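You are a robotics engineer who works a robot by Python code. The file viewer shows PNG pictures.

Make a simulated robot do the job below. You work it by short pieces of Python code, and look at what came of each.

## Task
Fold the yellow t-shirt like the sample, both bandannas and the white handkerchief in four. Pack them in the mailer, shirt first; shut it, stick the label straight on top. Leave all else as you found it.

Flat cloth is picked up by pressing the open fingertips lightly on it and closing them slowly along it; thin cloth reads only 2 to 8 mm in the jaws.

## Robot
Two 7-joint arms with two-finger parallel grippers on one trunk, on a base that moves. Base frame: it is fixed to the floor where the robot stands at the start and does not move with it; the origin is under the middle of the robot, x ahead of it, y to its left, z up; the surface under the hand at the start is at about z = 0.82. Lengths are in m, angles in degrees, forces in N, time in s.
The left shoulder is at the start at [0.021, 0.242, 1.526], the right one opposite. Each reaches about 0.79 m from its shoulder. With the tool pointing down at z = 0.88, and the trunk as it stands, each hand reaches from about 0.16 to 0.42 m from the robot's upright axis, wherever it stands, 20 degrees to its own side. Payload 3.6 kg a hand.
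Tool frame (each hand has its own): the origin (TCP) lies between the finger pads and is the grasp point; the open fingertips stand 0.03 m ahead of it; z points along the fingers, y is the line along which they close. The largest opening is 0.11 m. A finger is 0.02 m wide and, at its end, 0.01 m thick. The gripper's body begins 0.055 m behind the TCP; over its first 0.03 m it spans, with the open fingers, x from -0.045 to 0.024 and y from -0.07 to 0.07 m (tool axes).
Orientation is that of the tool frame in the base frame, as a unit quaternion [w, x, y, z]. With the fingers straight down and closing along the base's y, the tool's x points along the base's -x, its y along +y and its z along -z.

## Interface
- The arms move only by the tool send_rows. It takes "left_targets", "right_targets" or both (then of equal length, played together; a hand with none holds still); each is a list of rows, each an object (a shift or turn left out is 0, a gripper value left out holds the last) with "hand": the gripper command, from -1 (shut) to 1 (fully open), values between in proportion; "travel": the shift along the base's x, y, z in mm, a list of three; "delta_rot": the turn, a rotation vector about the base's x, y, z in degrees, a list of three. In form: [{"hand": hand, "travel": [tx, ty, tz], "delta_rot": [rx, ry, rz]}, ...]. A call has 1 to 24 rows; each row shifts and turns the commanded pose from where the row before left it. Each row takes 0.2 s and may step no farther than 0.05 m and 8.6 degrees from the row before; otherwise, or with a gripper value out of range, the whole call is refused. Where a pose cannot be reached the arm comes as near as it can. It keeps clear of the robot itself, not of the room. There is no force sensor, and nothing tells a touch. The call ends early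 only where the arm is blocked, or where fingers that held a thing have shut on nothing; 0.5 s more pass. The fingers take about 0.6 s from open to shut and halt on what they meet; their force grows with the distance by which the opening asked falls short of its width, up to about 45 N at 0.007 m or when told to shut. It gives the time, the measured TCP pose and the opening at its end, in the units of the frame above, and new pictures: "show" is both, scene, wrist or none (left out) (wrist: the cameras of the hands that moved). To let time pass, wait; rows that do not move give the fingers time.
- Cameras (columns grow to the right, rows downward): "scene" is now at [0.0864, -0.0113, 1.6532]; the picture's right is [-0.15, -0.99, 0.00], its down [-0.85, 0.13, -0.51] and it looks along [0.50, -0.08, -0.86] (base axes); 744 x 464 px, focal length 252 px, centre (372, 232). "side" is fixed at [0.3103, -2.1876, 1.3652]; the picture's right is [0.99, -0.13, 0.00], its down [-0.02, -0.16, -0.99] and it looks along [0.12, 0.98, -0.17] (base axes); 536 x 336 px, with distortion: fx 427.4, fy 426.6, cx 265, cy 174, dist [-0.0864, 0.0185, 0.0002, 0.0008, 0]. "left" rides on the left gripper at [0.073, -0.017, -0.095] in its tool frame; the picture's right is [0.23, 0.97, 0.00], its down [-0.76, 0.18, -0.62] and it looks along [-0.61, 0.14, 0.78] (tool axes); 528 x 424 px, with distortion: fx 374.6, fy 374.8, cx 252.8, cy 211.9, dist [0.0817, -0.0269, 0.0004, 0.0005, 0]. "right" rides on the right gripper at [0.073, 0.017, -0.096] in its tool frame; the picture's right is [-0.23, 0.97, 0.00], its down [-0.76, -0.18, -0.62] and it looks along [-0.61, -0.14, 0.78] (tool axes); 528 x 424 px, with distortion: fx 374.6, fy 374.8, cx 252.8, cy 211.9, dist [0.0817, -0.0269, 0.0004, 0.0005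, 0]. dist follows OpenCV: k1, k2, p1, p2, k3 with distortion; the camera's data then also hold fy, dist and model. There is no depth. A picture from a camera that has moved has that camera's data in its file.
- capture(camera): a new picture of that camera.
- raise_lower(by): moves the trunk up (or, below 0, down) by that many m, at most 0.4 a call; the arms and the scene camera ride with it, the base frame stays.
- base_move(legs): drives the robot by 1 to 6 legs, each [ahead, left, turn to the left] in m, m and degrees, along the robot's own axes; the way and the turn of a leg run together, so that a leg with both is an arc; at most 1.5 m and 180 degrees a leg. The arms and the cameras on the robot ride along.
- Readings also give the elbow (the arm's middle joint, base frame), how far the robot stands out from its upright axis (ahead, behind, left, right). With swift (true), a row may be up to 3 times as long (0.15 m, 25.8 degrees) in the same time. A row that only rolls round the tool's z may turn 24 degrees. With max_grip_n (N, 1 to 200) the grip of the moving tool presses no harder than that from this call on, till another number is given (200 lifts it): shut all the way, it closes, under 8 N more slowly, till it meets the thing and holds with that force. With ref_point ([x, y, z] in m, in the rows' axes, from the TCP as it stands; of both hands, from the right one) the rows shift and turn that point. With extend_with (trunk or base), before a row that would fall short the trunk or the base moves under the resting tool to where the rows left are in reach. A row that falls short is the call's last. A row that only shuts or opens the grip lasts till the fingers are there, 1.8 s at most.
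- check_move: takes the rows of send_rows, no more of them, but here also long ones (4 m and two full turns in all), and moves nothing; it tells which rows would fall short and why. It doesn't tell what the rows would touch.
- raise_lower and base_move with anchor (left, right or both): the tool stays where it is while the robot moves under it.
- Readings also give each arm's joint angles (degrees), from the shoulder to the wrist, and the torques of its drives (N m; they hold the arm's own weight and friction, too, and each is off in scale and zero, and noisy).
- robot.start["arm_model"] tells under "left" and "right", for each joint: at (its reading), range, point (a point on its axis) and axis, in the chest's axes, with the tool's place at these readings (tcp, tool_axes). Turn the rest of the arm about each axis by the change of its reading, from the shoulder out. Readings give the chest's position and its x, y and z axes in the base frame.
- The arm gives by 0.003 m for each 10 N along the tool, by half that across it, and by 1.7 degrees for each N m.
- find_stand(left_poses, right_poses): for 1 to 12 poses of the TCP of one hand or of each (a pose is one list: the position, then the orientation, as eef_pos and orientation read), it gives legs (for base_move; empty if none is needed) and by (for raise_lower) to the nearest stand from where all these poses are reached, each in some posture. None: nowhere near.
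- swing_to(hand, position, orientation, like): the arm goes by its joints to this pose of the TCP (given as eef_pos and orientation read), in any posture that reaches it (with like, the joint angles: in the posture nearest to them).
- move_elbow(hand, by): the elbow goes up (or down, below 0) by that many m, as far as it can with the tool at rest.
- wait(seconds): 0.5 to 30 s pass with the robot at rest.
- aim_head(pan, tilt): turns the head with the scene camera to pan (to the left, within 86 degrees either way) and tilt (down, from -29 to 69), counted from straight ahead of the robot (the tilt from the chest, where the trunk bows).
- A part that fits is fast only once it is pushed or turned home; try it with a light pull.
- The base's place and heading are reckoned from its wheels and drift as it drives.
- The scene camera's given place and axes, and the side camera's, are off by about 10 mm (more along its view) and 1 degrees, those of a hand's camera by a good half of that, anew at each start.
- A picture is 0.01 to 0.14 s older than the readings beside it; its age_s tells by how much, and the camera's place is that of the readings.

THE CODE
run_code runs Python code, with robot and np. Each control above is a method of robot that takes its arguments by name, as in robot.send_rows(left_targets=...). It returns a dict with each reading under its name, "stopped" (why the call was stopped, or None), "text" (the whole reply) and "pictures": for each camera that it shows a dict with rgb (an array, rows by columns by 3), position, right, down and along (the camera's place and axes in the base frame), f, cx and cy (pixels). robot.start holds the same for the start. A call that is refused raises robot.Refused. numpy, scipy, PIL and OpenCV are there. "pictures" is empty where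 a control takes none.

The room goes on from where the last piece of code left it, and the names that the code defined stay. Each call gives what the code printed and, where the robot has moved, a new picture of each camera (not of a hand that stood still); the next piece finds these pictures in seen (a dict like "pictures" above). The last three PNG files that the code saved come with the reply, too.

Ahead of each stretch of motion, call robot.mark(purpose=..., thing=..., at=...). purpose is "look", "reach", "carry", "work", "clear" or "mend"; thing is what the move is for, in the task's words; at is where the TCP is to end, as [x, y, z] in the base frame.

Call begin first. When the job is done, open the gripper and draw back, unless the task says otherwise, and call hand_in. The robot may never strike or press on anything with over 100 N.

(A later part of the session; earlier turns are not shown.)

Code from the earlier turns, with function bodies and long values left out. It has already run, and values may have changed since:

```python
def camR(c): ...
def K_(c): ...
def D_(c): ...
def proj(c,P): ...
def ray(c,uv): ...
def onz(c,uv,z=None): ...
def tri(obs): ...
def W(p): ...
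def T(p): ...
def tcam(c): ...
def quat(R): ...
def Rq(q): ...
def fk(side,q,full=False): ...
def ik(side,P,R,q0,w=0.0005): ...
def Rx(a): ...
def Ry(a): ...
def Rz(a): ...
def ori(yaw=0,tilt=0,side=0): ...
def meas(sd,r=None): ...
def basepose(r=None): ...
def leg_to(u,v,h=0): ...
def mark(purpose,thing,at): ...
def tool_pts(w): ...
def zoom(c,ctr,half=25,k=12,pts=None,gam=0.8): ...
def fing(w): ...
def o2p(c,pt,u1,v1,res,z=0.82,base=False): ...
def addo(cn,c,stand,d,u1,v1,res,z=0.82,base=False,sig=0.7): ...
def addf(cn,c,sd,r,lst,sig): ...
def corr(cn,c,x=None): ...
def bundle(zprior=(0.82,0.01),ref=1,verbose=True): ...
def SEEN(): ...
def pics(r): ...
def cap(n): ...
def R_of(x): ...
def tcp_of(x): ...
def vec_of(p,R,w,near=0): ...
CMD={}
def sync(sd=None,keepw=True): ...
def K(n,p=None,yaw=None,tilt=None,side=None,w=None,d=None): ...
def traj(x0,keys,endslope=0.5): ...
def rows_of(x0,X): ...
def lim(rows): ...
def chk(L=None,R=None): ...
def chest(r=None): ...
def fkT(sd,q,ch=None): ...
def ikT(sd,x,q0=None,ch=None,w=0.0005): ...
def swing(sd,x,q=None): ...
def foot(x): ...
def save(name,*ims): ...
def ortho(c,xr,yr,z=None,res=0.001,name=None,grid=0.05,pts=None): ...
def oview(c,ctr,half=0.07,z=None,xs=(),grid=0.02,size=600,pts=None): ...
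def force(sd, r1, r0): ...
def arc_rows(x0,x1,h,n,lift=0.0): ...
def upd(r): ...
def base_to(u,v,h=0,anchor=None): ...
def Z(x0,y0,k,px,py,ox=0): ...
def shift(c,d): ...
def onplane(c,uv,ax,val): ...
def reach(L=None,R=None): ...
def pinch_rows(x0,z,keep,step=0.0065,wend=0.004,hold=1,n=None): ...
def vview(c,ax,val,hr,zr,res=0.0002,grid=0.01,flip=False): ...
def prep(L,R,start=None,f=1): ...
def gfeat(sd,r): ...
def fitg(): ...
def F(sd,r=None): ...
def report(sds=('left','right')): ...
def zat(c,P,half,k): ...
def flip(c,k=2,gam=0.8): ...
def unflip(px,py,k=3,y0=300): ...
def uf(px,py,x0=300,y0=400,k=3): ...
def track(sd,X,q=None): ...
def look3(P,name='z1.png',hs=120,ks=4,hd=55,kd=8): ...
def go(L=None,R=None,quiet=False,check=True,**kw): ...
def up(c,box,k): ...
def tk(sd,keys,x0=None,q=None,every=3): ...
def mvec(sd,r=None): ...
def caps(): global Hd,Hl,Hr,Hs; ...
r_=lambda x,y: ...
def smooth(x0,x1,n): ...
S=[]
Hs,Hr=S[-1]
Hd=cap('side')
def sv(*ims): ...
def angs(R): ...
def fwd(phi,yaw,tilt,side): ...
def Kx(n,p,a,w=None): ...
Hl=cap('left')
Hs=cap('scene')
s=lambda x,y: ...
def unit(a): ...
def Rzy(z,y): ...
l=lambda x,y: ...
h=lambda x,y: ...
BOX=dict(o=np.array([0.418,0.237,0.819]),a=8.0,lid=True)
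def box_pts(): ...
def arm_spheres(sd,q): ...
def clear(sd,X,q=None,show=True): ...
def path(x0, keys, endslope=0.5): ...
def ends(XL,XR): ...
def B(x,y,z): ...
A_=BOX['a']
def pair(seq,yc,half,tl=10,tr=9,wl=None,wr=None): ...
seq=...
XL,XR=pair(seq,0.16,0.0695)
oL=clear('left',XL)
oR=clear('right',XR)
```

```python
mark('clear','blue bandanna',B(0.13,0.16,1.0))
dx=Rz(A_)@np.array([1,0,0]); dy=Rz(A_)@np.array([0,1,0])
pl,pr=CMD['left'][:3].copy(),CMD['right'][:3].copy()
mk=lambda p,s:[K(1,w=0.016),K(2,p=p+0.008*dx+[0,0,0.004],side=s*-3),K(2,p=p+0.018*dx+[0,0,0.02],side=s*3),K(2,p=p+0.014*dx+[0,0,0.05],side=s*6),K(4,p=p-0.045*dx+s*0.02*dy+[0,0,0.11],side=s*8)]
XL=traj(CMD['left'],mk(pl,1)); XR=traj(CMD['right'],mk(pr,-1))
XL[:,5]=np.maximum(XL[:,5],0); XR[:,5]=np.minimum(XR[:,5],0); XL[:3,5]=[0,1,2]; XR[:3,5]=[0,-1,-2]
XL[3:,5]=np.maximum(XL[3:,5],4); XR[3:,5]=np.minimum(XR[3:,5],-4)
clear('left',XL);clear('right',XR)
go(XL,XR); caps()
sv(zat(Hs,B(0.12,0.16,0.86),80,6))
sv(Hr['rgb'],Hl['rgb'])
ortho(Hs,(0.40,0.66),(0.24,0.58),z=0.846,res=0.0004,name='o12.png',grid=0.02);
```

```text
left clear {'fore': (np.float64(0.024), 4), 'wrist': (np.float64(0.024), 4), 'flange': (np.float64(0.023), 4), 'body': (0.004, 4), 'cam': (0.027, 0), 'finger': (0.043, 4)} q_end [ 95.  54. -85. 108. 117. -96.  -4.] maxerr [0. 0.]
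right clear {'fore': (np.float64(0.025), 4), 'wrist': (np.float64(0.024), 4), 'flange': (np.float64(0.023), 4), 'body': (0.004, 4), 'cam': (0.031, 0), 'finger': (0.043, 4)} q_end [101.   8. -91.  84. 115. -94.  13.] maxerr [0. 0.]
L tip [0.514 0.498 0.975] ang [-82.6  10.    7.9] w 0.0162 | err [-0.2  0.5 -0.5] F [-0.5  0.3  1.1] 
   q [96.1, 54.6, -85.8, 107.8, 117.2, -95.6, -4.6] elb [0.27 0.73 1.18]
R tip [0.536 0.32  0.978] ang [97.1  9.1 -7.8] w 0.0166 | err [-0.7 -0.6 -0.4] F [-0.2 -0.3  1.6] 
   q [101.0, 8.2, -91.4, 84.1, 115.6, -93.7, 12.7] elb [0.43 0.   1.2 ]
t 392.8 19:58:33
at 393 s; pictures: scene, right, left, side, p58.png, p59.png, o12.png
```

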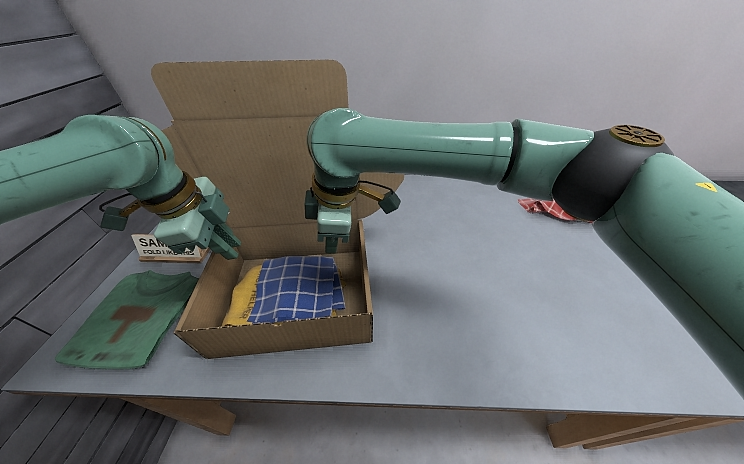

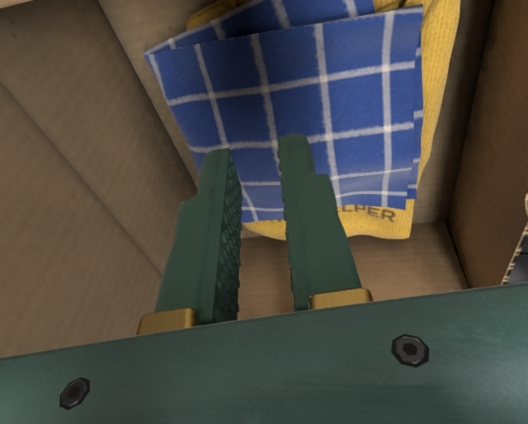

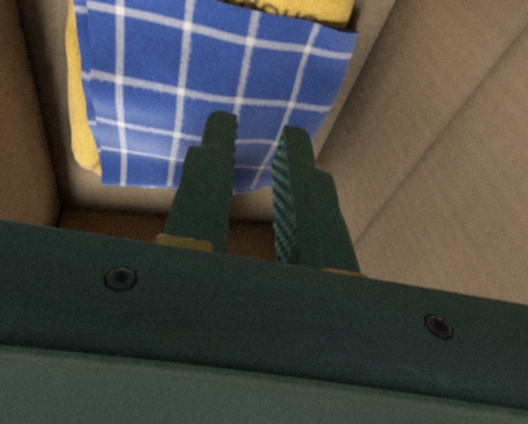

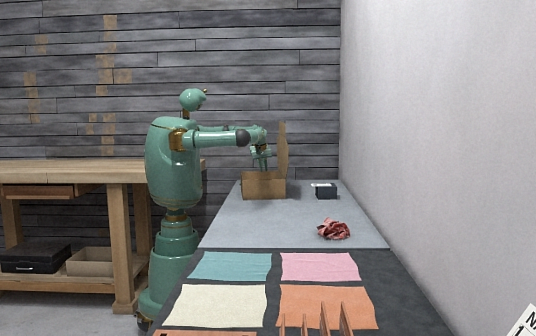

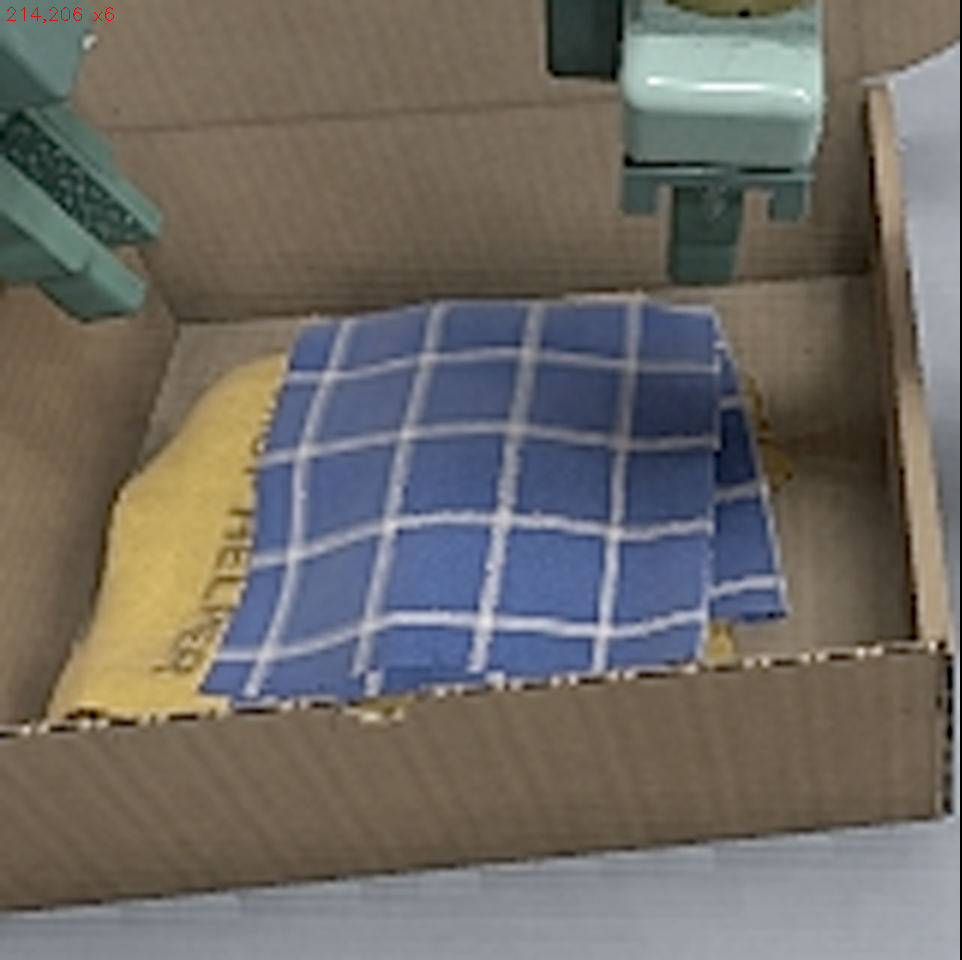

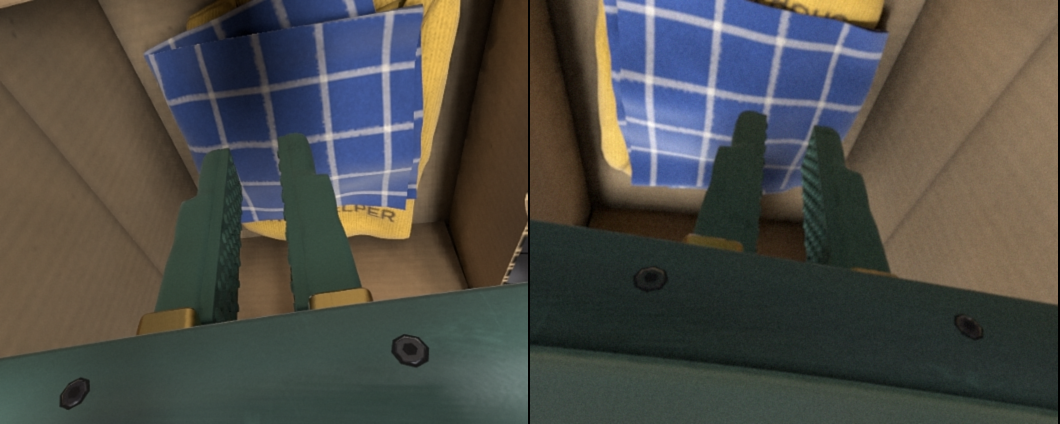

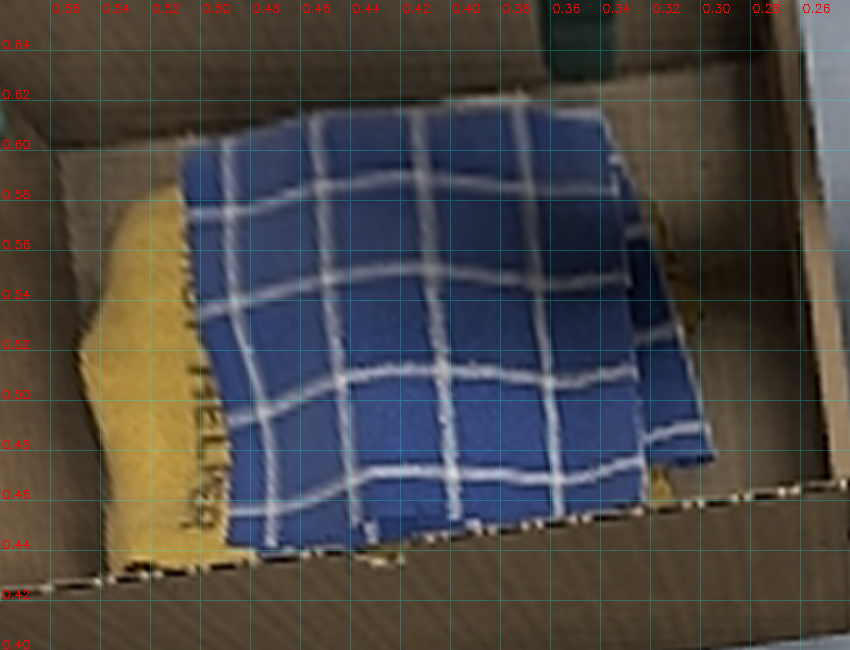

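```python
mark('reach','red bandanna',(0.62,-0.33,1.0))
L=[K(10,p=(0.41,0.45,1.06),yaw=-70,tilt=25,side=0,w=0.05)]
R=[K(3,p=(0.525,0.25,1.02),yaw=80,tilt=12,side=-5),K(9,p=(0.563,0.06,0.99),yaw=10,tilt=35,side=0,w=0.04)]
XL=traj(CMD['left'],L);XR=traj(CMD['right'],R); clear('left',XL);clear('right',XR)
go(XL,XR)
base_to(0.10,-0.12,0); caps()
Pr=np.array([0.88,-0.35,0.84])
sv(zat(Hs,Pr,50,10),zat(Hr,Pr,150,3))
```

```text
left clear {} q_end [105.  67. -81. 129. 133. -90.  14.] maxerr [0. 0.]
right clear {} q_end [104.  56. -99. 127.  81. -85.  98.] maxerr [0. 0.]
stretched 12 -> 14
L tip [0.41  0.451 1.06 ] ang [-70.3  24.9   0.3] w 0.0493 | err [ 0.5  1.  -0.2] F [ 0.2 -0.3  1. ] 
   q [103.9, 67.4, -79.8, 128.9, 133.0, -90.6, 14.5] elb [0.2  0.76 1.2 ]
R tip [0.563 0.059 0.99 ] ang [10.  35.  -0.2] w 0.0396 | err [ 0.  -1.1 -0.3] F [ 2.   1.2 -1. ] 
   q [104.4, 56.0, -99.5, 127.3, 80.9, -85.1, 97.6] elb [ 0.34 -0.23  1.2 ]
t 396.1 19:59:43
base [ 0.1   -0.121  0.3  ]
L tip [0.5   0.069 1.06 ] ang [-74.7  25.2   0. ] w 0.0493 | err [0. 0. 0.] F [ 0.3 -0.8  0.7] 
   q [103.7, 67.5, -79.7, 128.9, 133.1, -90.3, 14.2] elb [0.32 0.4  1.2 ]
R tip [ 0.622 -0.333  0.99 ] ang [ 5.6 35.1 -0.1] w 0.0396 | err [0. 0. 0.] F [ 0.4 -0.1  0.3] 
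   q [104.4, 56.0, -99.5, 127.3, 81.0, -85.1, 97.5] elb [ 0.38 -0.61  1.2 ]
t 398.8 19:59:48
at 399 s; pictures: scene, right, left, side, p60.png
```

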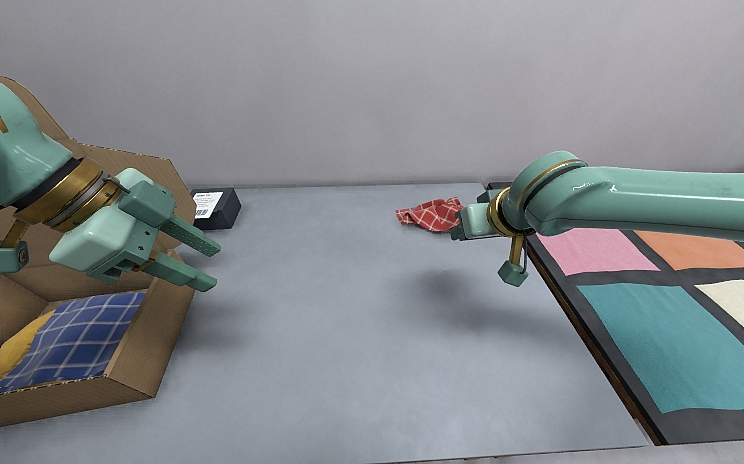

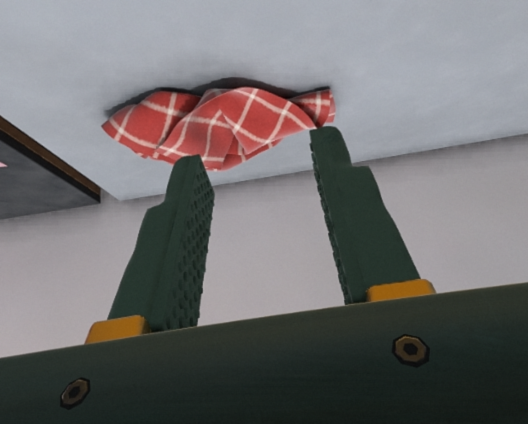

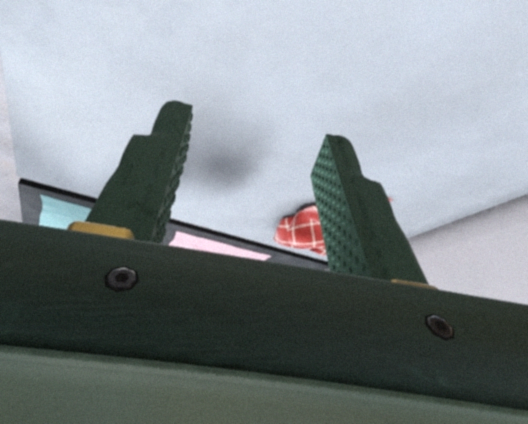

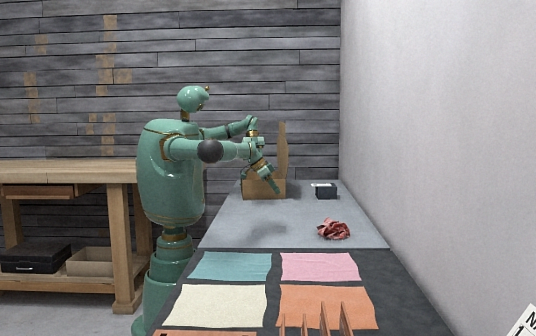

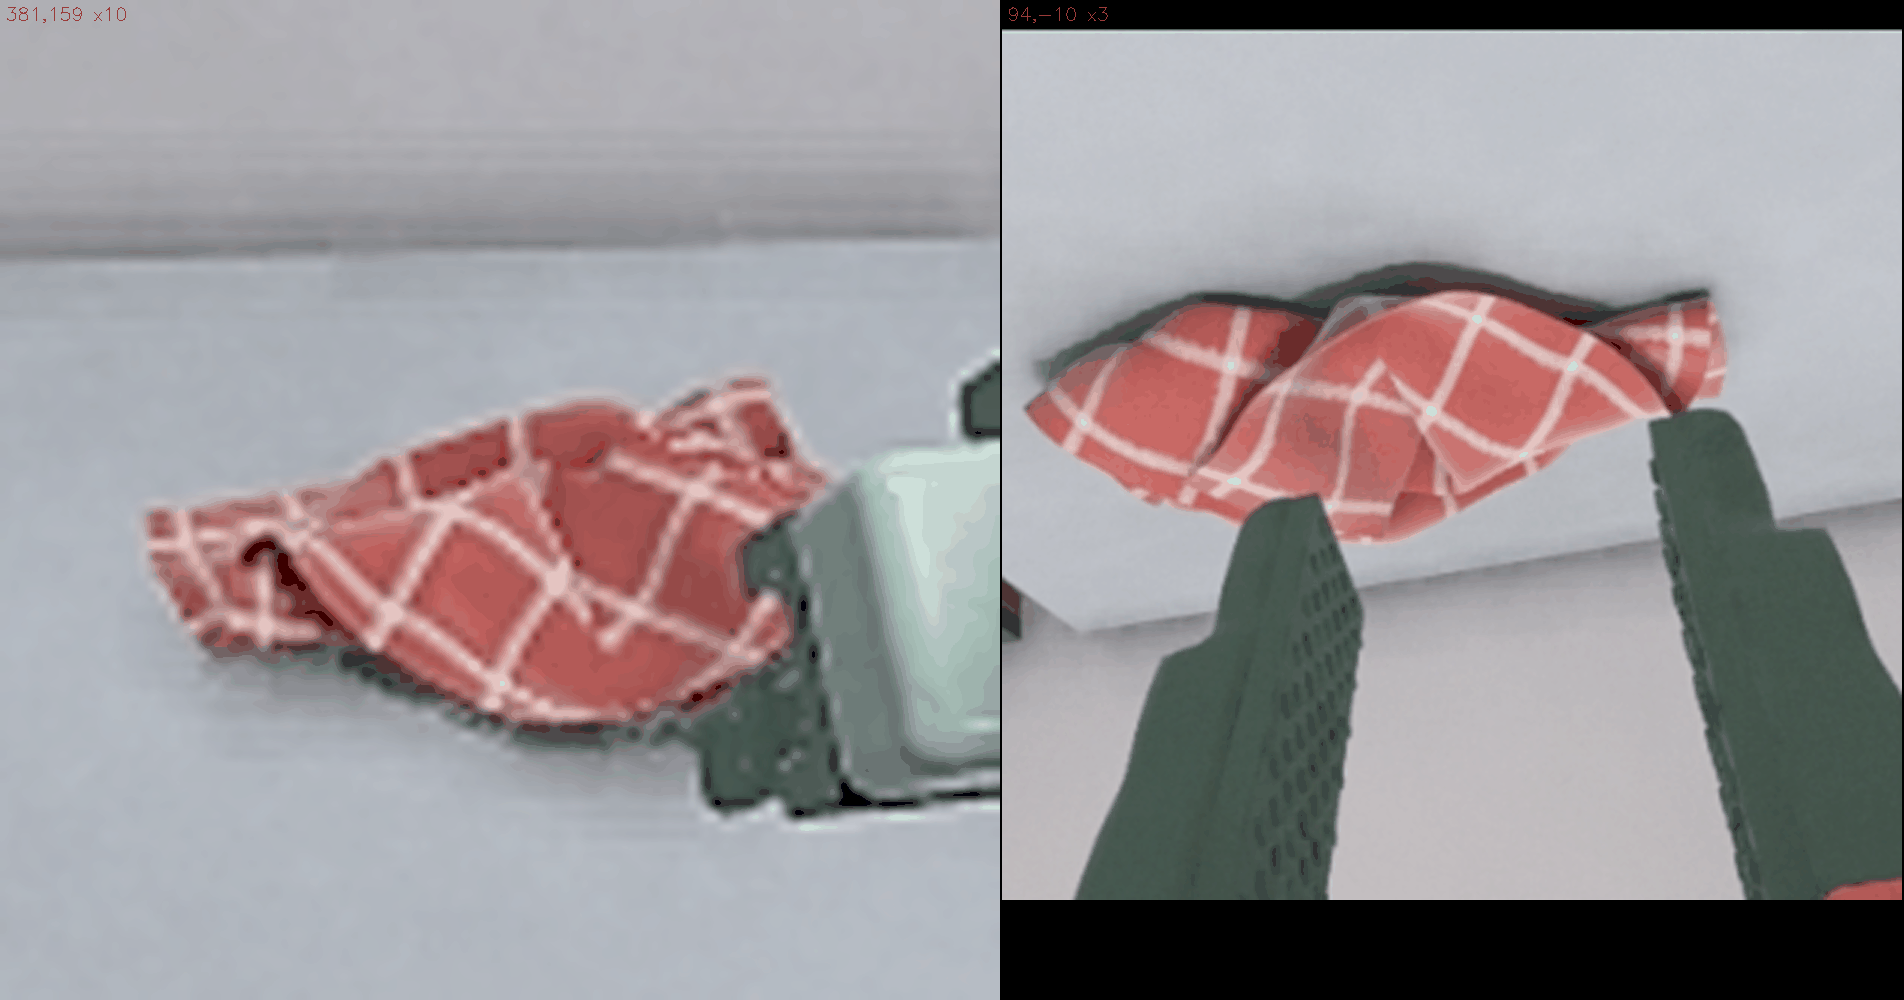

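```python
H0=S[-1][0]
h=lambda x,y:Z(404,189,11,x,y); r_=lambda x,y:Z(94,-10,3,x,y,1002)
print('tip',tri([(H0,h(943,630)),(Hr,r_(1028,408))]))
print('x1',tri([(H0,h(897,622)),(Hr,r_(1083,422))]))
print('x2',tri([(H0,h(750,660)),(Hr,r_(1230,366))]))
print('x3',tri([(H0,h(800,565)),(Hr,r_(1195,475))]))
print('e',tri([(H0,h(810,692)),(Hr,r_(1150,338))]))
print('leftc',tri([(H0,h(235,635)),(Hr,r_(1712,297))]))
sv(zoom(Hr,(140,125),half=50,k=8,gam=0.7),zoom(H0,(472,240),half=25,k=16,gam=0.7))
sv(zat(Hd,(0.85,-0.42,0.84),18,24))
```

```text
tip (array([ 0.82 , -0.487,  0.831]), [array([ 0.2, -0. ]), array([ 0.5, -0.3])])
x1 (array([ 0.814, -0.465,  0.843]), [array([ 0.3, -0.1]), array([ 0.9, -0.7])])
x2 (array([ 0.804, -0.413,  0.838]), [array([ 0.1, -0.1]), array([ 0.3, -0.4])])
x3 (array([ 0.825, -0.432,  0.862]), [array([ 0.6, -0.3]), array([ 1.7, -1.6])])
e (array([ 0.802, -0.437,  0.824]), [array([ 0.3, -0.2]), array([ 0.9, -1. ])])
leftc (array([ 0.839, -0.252,  0.82 ]), [array([-0. ,  0.1]), array([-0.1,  0.3])])
at 399 s; pictures: p61.png, p62.png
```

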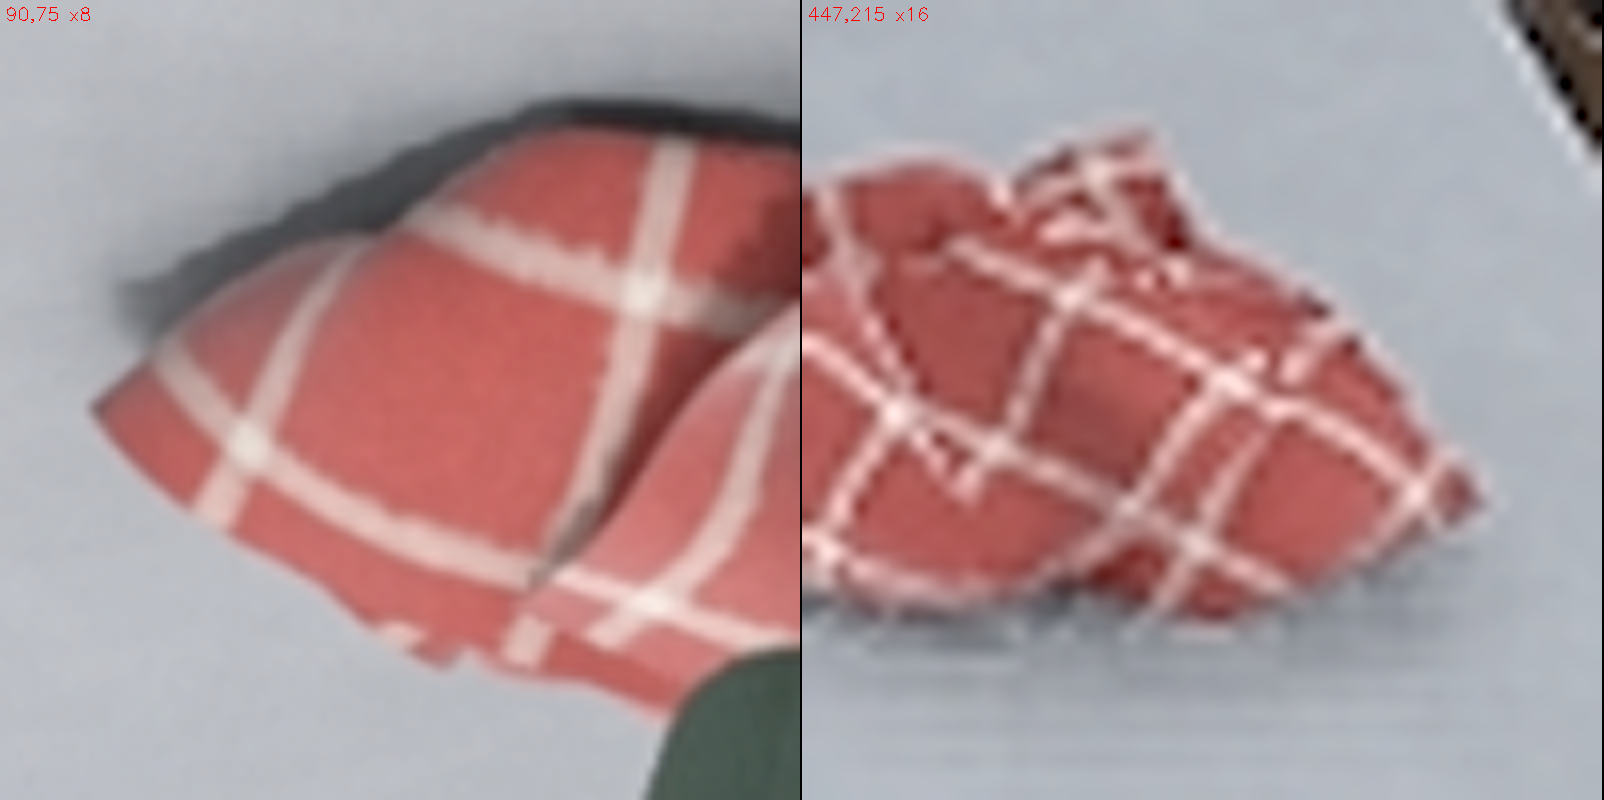

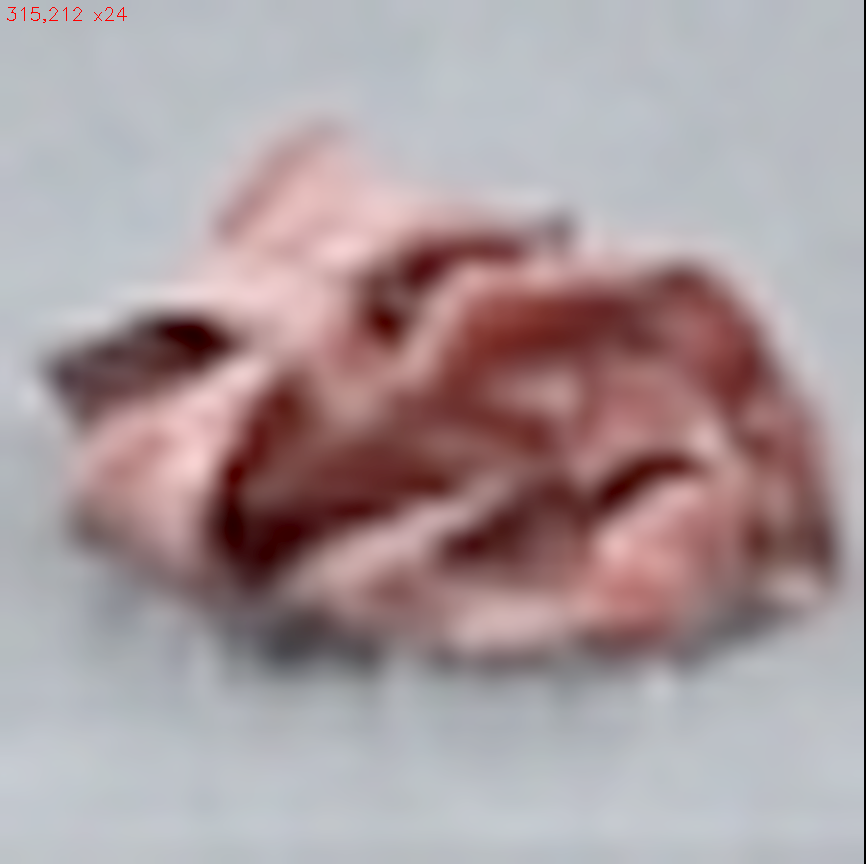

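```python
for t in (16,20,25): print(t,np.round(track('right',[np.array([0.828,-0.472,0.827,0,t,0,0.05])]),1))
R=[K(6,p=(0.78,-0.455,0.905),yaw=0,tilt=26,w=0.046),K(3,p=(0.815,-0.470,0.872),tilt=22)]
print(reach(R=R+[K(3,p=(0.828,-0.47,0.826))]))
mark('reach','red bandanna',(0.817,-0.47,0.855))
go(R=R); caps()
sv(zoom(Hr,(260,130),half=130,k=3,gam=0.7),zat(Hd,(0.84,-0.45,0.85),18,20))
```

```text
16 [[ 83.9  15.5 -87.9  11.1 107.9 -66.   13.5   4.    3.6]]
20 [[ 83.4  15.8 -85.   11.2 105.8 -65.1  12.5   0.4   0.4]]
25 [[ 81.4  27.6 -85.4  35.4  95.5 -59.6  26.2   0.    0. ]]
every row is in reach
R tip [ 0.815 -0.469  0.872] ang [ 0.1 21.9 -0.1] w 0.0457 | err [-0.2  0.7  0.3] F [-0.8  0.1  1.2] 
   q [88.3, 32.8, -91.7, 45.9, 101.4, -67.7, 34.5] elb [ 0.45 -0.51  1.13]
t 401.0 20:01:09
at 401 s; pictures: scene, right, side, p63.png
```

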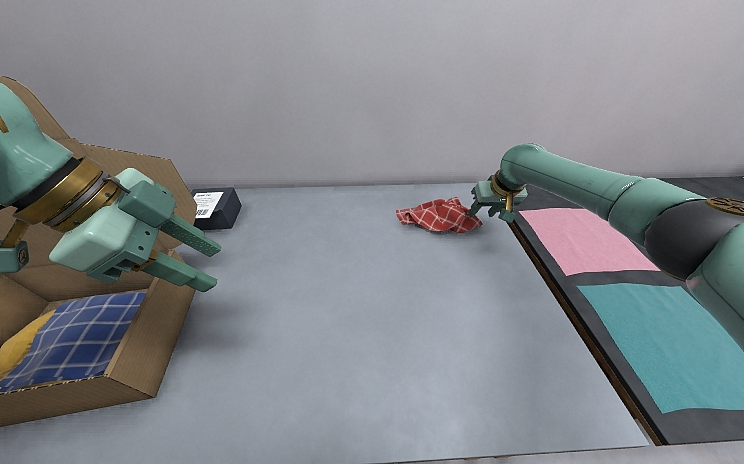

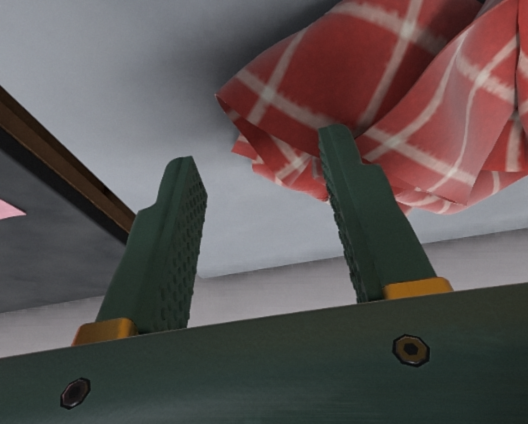

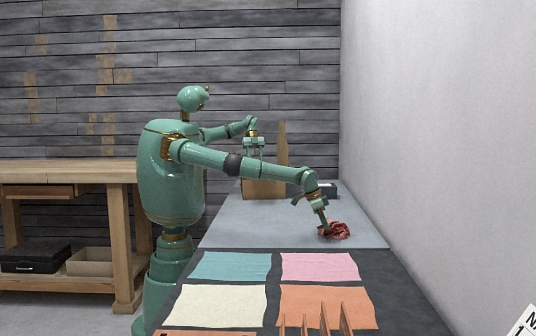

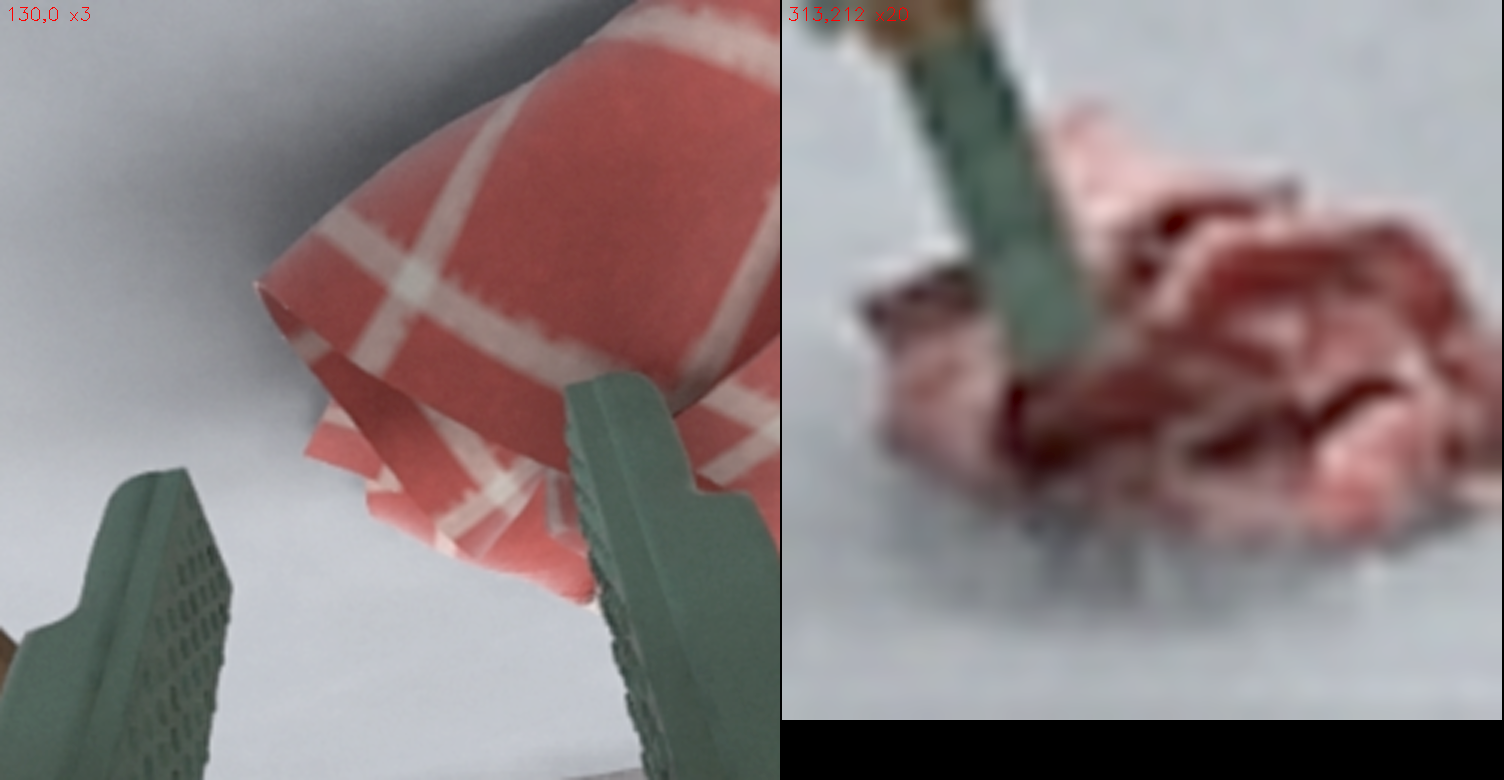

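```python
Pc=onz(Hr,[Z(130,0,3,305,455)],0.822)[0]; print(Pc, onz(Hr,[Z(130,0,3,305,455)],0.83))
print(tri([(Hr,Z(130,0,3,258,285)),(H0,Z(404,189,11,943,630))]))
sv(zoom(Hr,(270,160),half=50,k=8,gam=0.7),zoom(Hd,proj(Hd,Pc)[0],half=16,k=24,gam=0.7,pts=proj(Hd,[Pc])))
Pl=np.array([0.845,-0.255,0.83])
sv(zoom(Hs,proj(Hs,Pl)[0]+[10,0],half=20,k=18,gam=0.7),zoom(H0,proj(H0,Pl)[0]+[10,0],half=18,k=20,gam=0.7))
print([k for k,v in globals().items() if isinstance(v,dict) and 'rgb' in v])
```

```text
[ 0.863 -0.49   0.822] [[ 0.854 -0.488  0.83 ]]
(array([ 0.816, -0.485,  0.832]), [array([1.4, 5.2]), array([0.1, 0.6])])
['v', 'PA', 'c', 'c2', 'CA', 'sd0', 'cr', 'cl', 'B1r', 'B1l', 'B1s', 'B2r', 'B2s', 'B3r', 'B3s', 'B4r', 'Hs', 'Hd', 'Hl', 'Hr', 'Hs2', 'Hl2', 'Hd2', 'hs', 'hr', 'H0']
at 401 s; pictures: p64.png, p65.png
```

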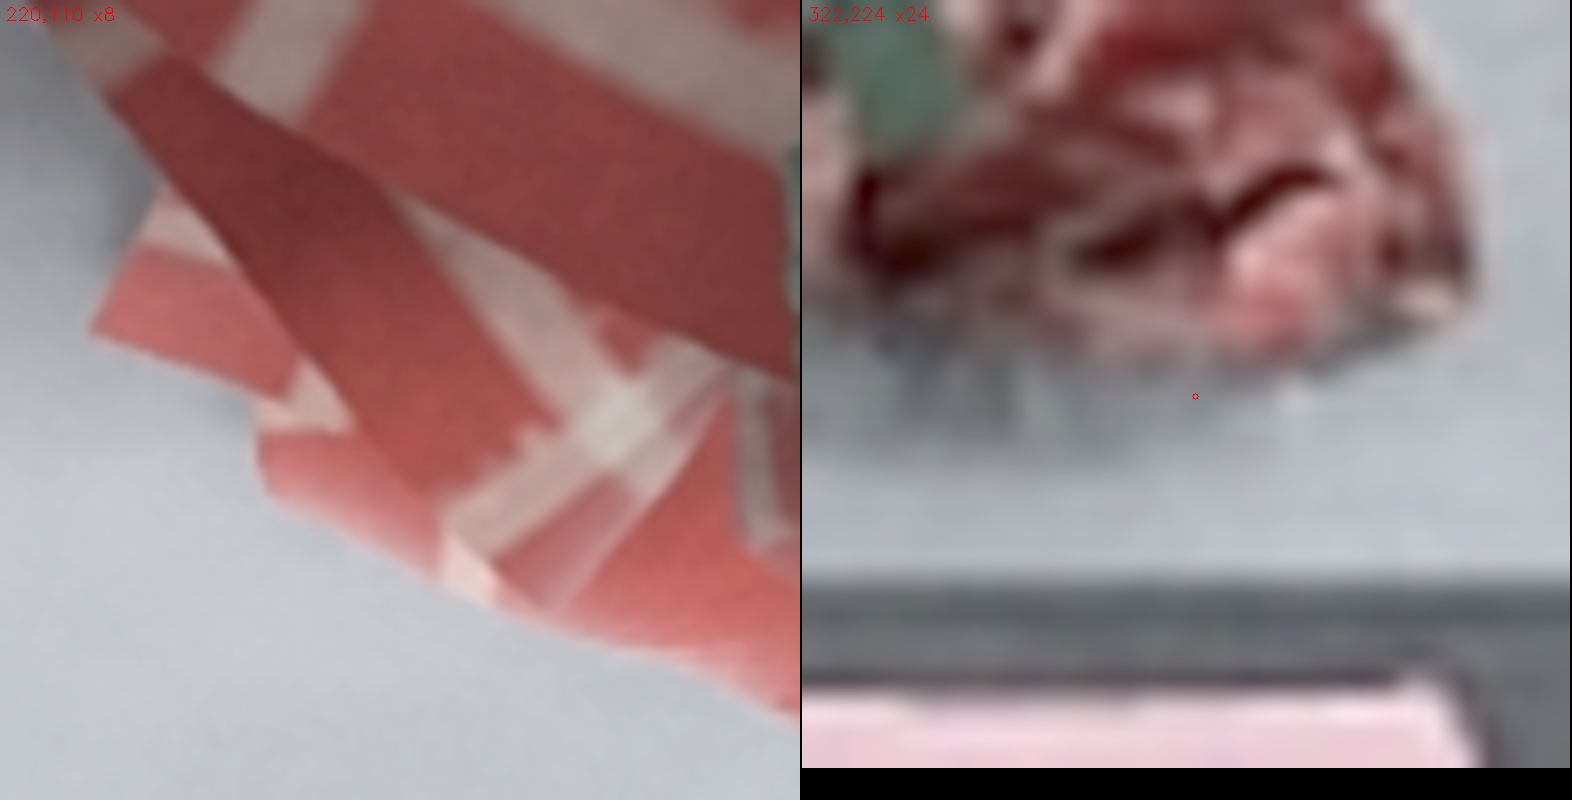

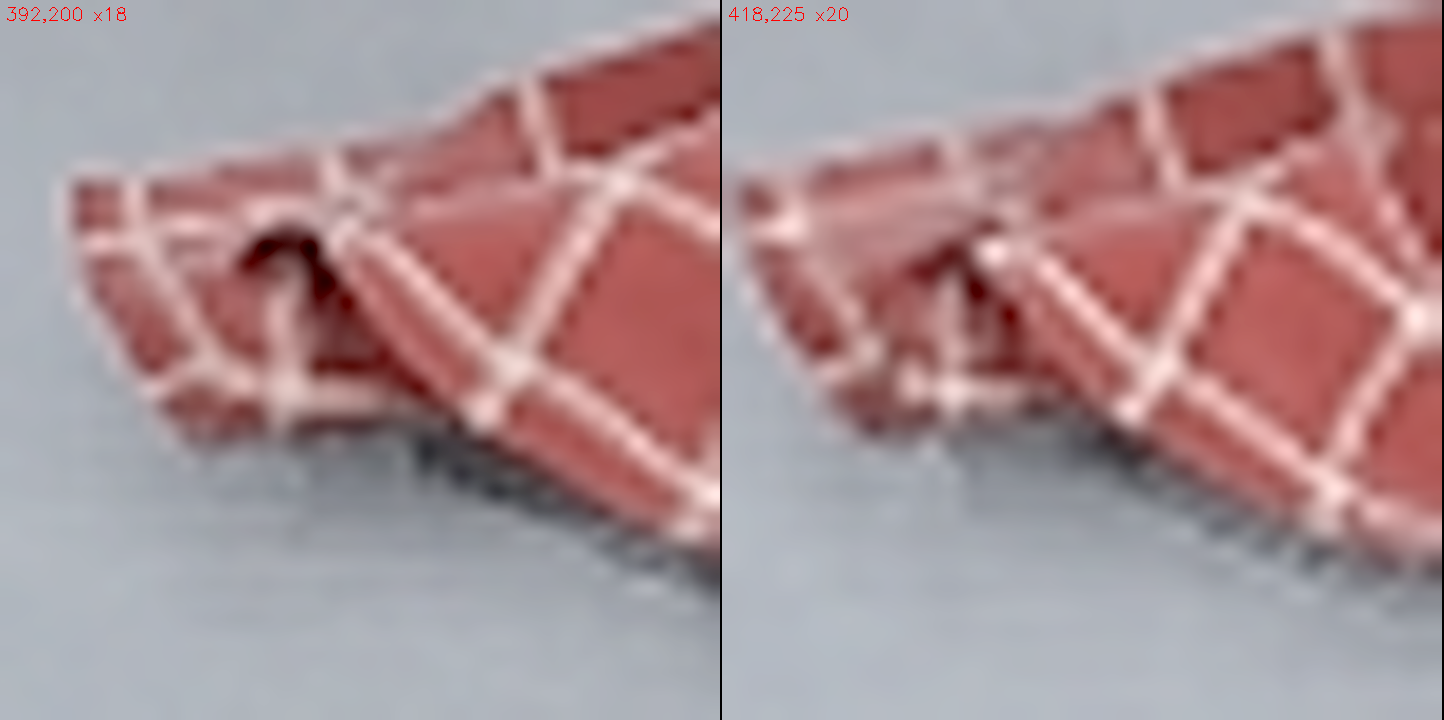

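```python
go(R=[K(4,p=(0.819,-0.472,0.8305),tilt=23)]); f0=F('right'); Hr=cap('right'); Hd=cap('side')
sv(zoom(Hr,(260,130),half=130,k=3,gam=0.7),zat(Hd,(0.84,-0.45,0.85),18,20))
```

```text
R tip [ 0.819 -0.472  0.831] ang [ 0.2 22.9 -0.1] w 0.0457 | err [-0.   0.   0.2] F [-0.5  0.2  2. ] 
   q [83.5, 29.3, -90.2, 38.5, 99.4, -61.5, 28.5] elb [ 0.45 -0.49  1.11]
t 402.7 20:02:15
at 403 s; pictures: scene, right, side, p66.png
```

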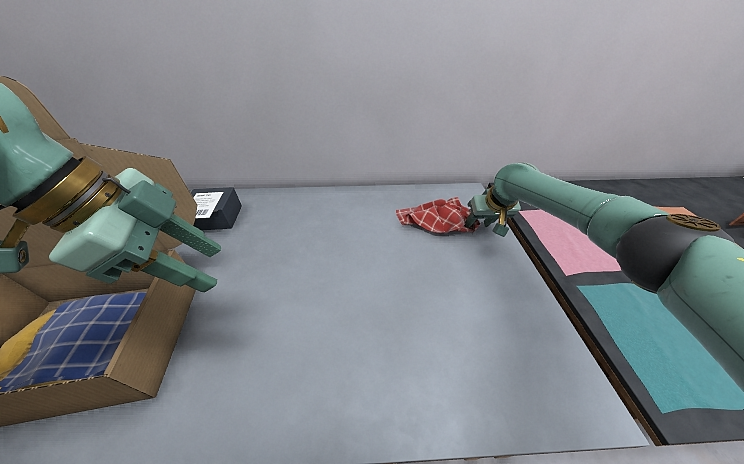

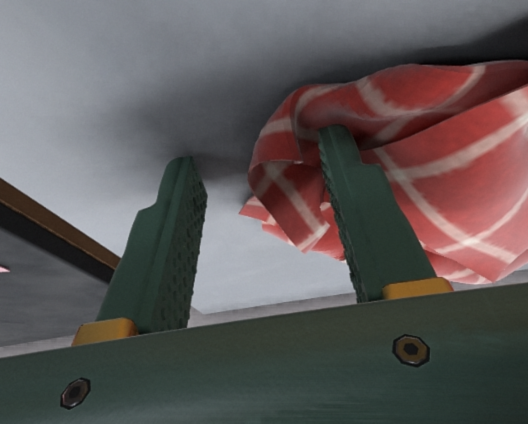

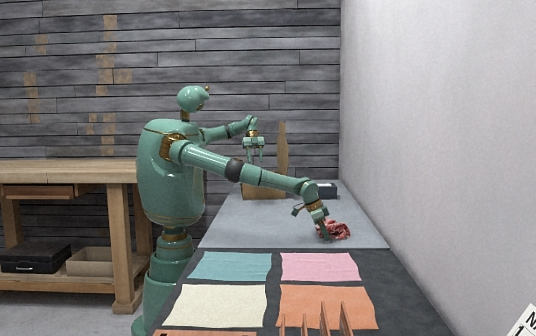

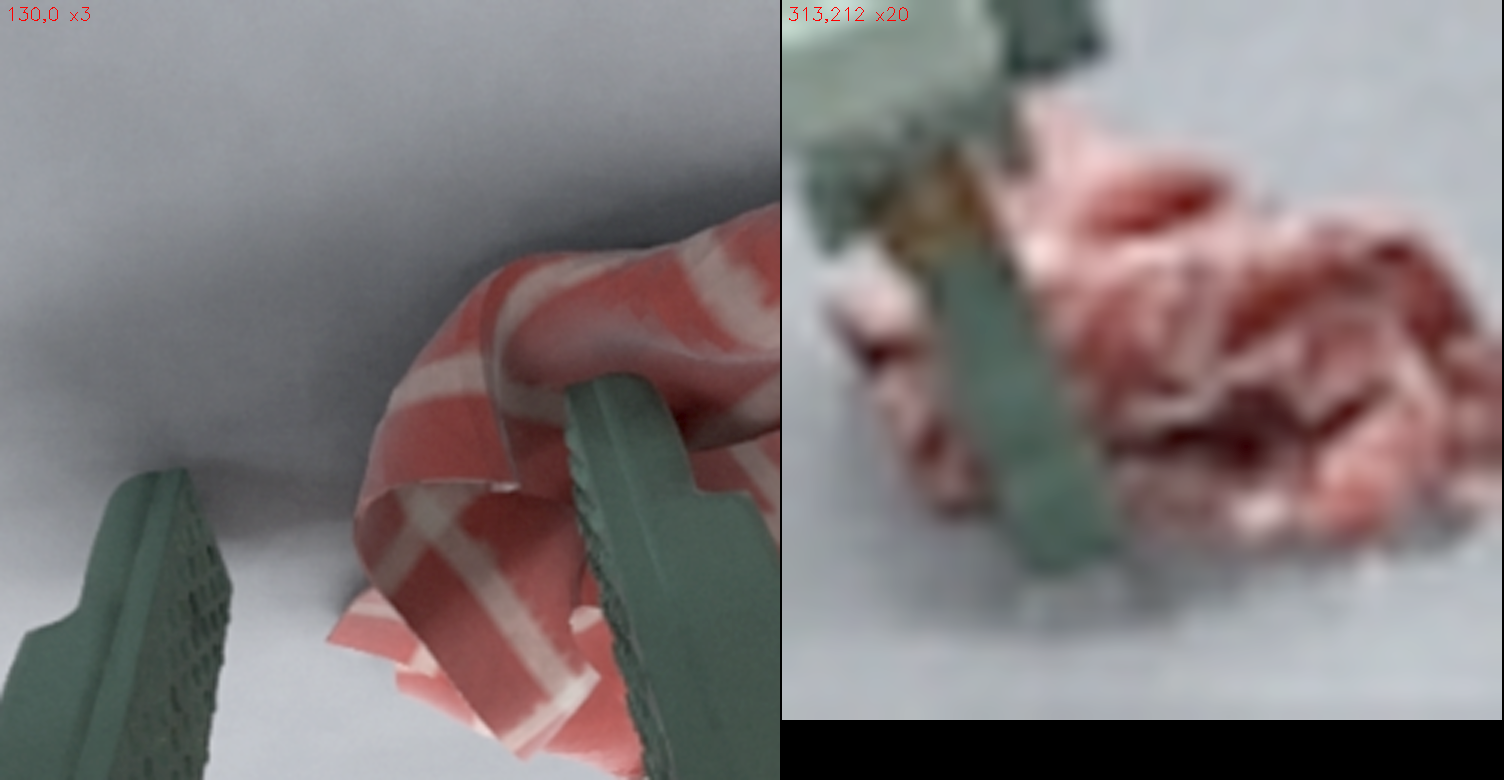

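```python
X=pinch_rows(CMD['right'],0.8297,np.array([0,1,0]),step=0.009); print(X[:,[1,6]].T)
X=np.vstack([X,traj(X[-1],[K(4,p=(0.79,-0.44,0.90),tilt=26)])])
go(R=X); caps()
sv(zoom(Hr,(260,130),half=130,k=3,gam=0.7),zat(Hd,(0.82,-0.42,0.87),22,16))
```

```text
[[-0.468 -0.463 -0.459 -0.451 -0.451 -0.451]
 [ 0.046  0.037  0.028  0.019  0.     0.   ]]
R tip [ 0.79  -0.441  0.9  ] ang [-0.1 26.  -0.2] w 0.0022 | err [-0.2 -0.5 -0.1] F [ 0.7 -0.3  0.1] 
   q [92.8, 41.2, -96.6, 68.8, 93.1, -66.2, 52.1] elb [ 0.43 -0.55  1.15]
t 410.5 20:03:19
at 411 s; pictures: scene, right, side, p67.png
```

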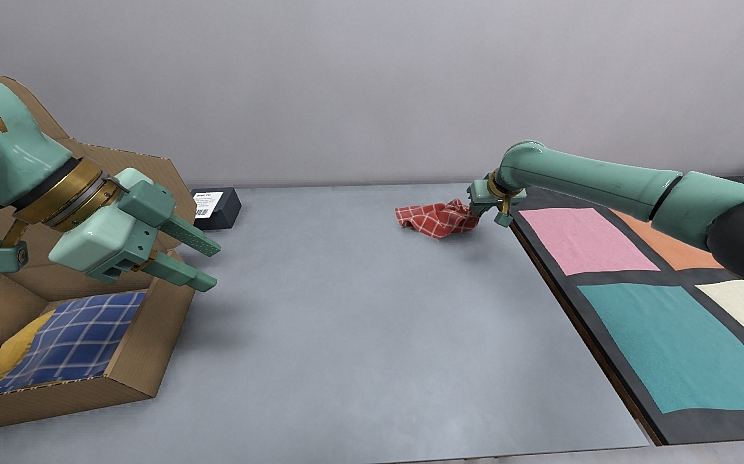

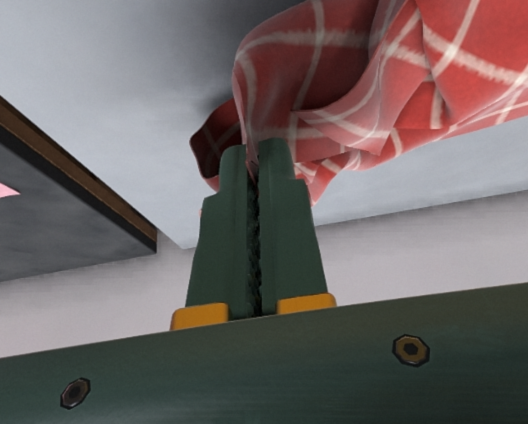

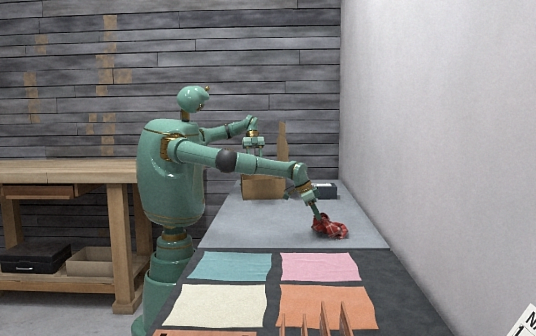

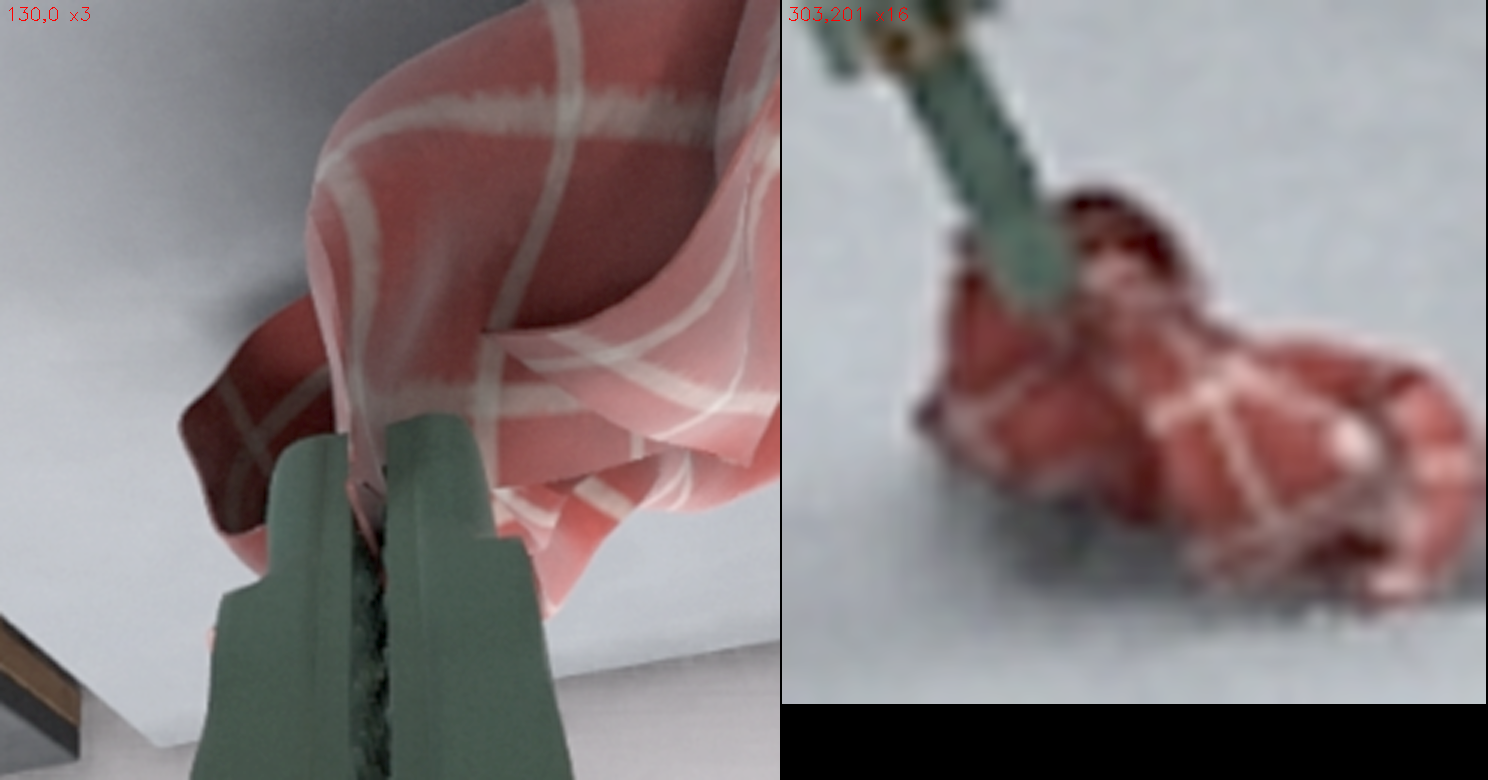

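```python
R=[K(5,p=(0.74,-0.38,1.07),yaw=12,tilt=38),K(8,p=(0.58,-0.235,1.36),yaw=55,tilt=70)]
XR=traj(CMD['right'],R); clear('right',XR)
mark('carry','red bandanna',(0.57,-0.26,1.55))
go(R=XR)
r=upd(robot.raise_lower(by=0.18)); sync(); report(); upd(robot.wait(seconds=2)); caps()
P=mvec('right')[:3]-[0,0,0.22]
sv(zat(Hs,P,130,3),zat(Hd,P,55,8))
```

```text
right clear {} q_end [121.  57. -66. 113. 124. -63.  31.] maxerr [0. 0.]
stretched 13 -> 14
R tip [ 0.58  -0.235  1.36 ] ang [54.9 69.9 -0.2] w 0.0022 | err [-0.4  0.1  0.2] F [ 0.3  0.1 -0. ] 
   q [123.2, 57.7, -68.6, 112.7, 124.4, -62.2, 30.3] elb [ 0.35 -0.61  1.27]
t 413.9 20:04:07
L tip [0.501 0.07  1.239] ang [-74.7  25.2   0. ] w 0.0493 | err [0. 0. 0.] F [ 0.3 -0.6 -0.1] 
   q [86.5, 61.6, -68.8, 120.1, 132.5, -97.4, 13.9] elb [0.31 0.38 1.36]
R tip [ 0.582 -0.235  1.54 ] ang [55.  69.8  0.1] w 0.0022 | err [0. 0. 0.] F [0.4 0.1 0.3] 
   q [101.6, 49.5, -52.2, 104.7, 120.7, -72.8, 29.5] elb [ 0.35 -0.59  1.42]
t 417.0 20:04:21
at 420 s; pictures: scene, right, left, side, p68.png
```

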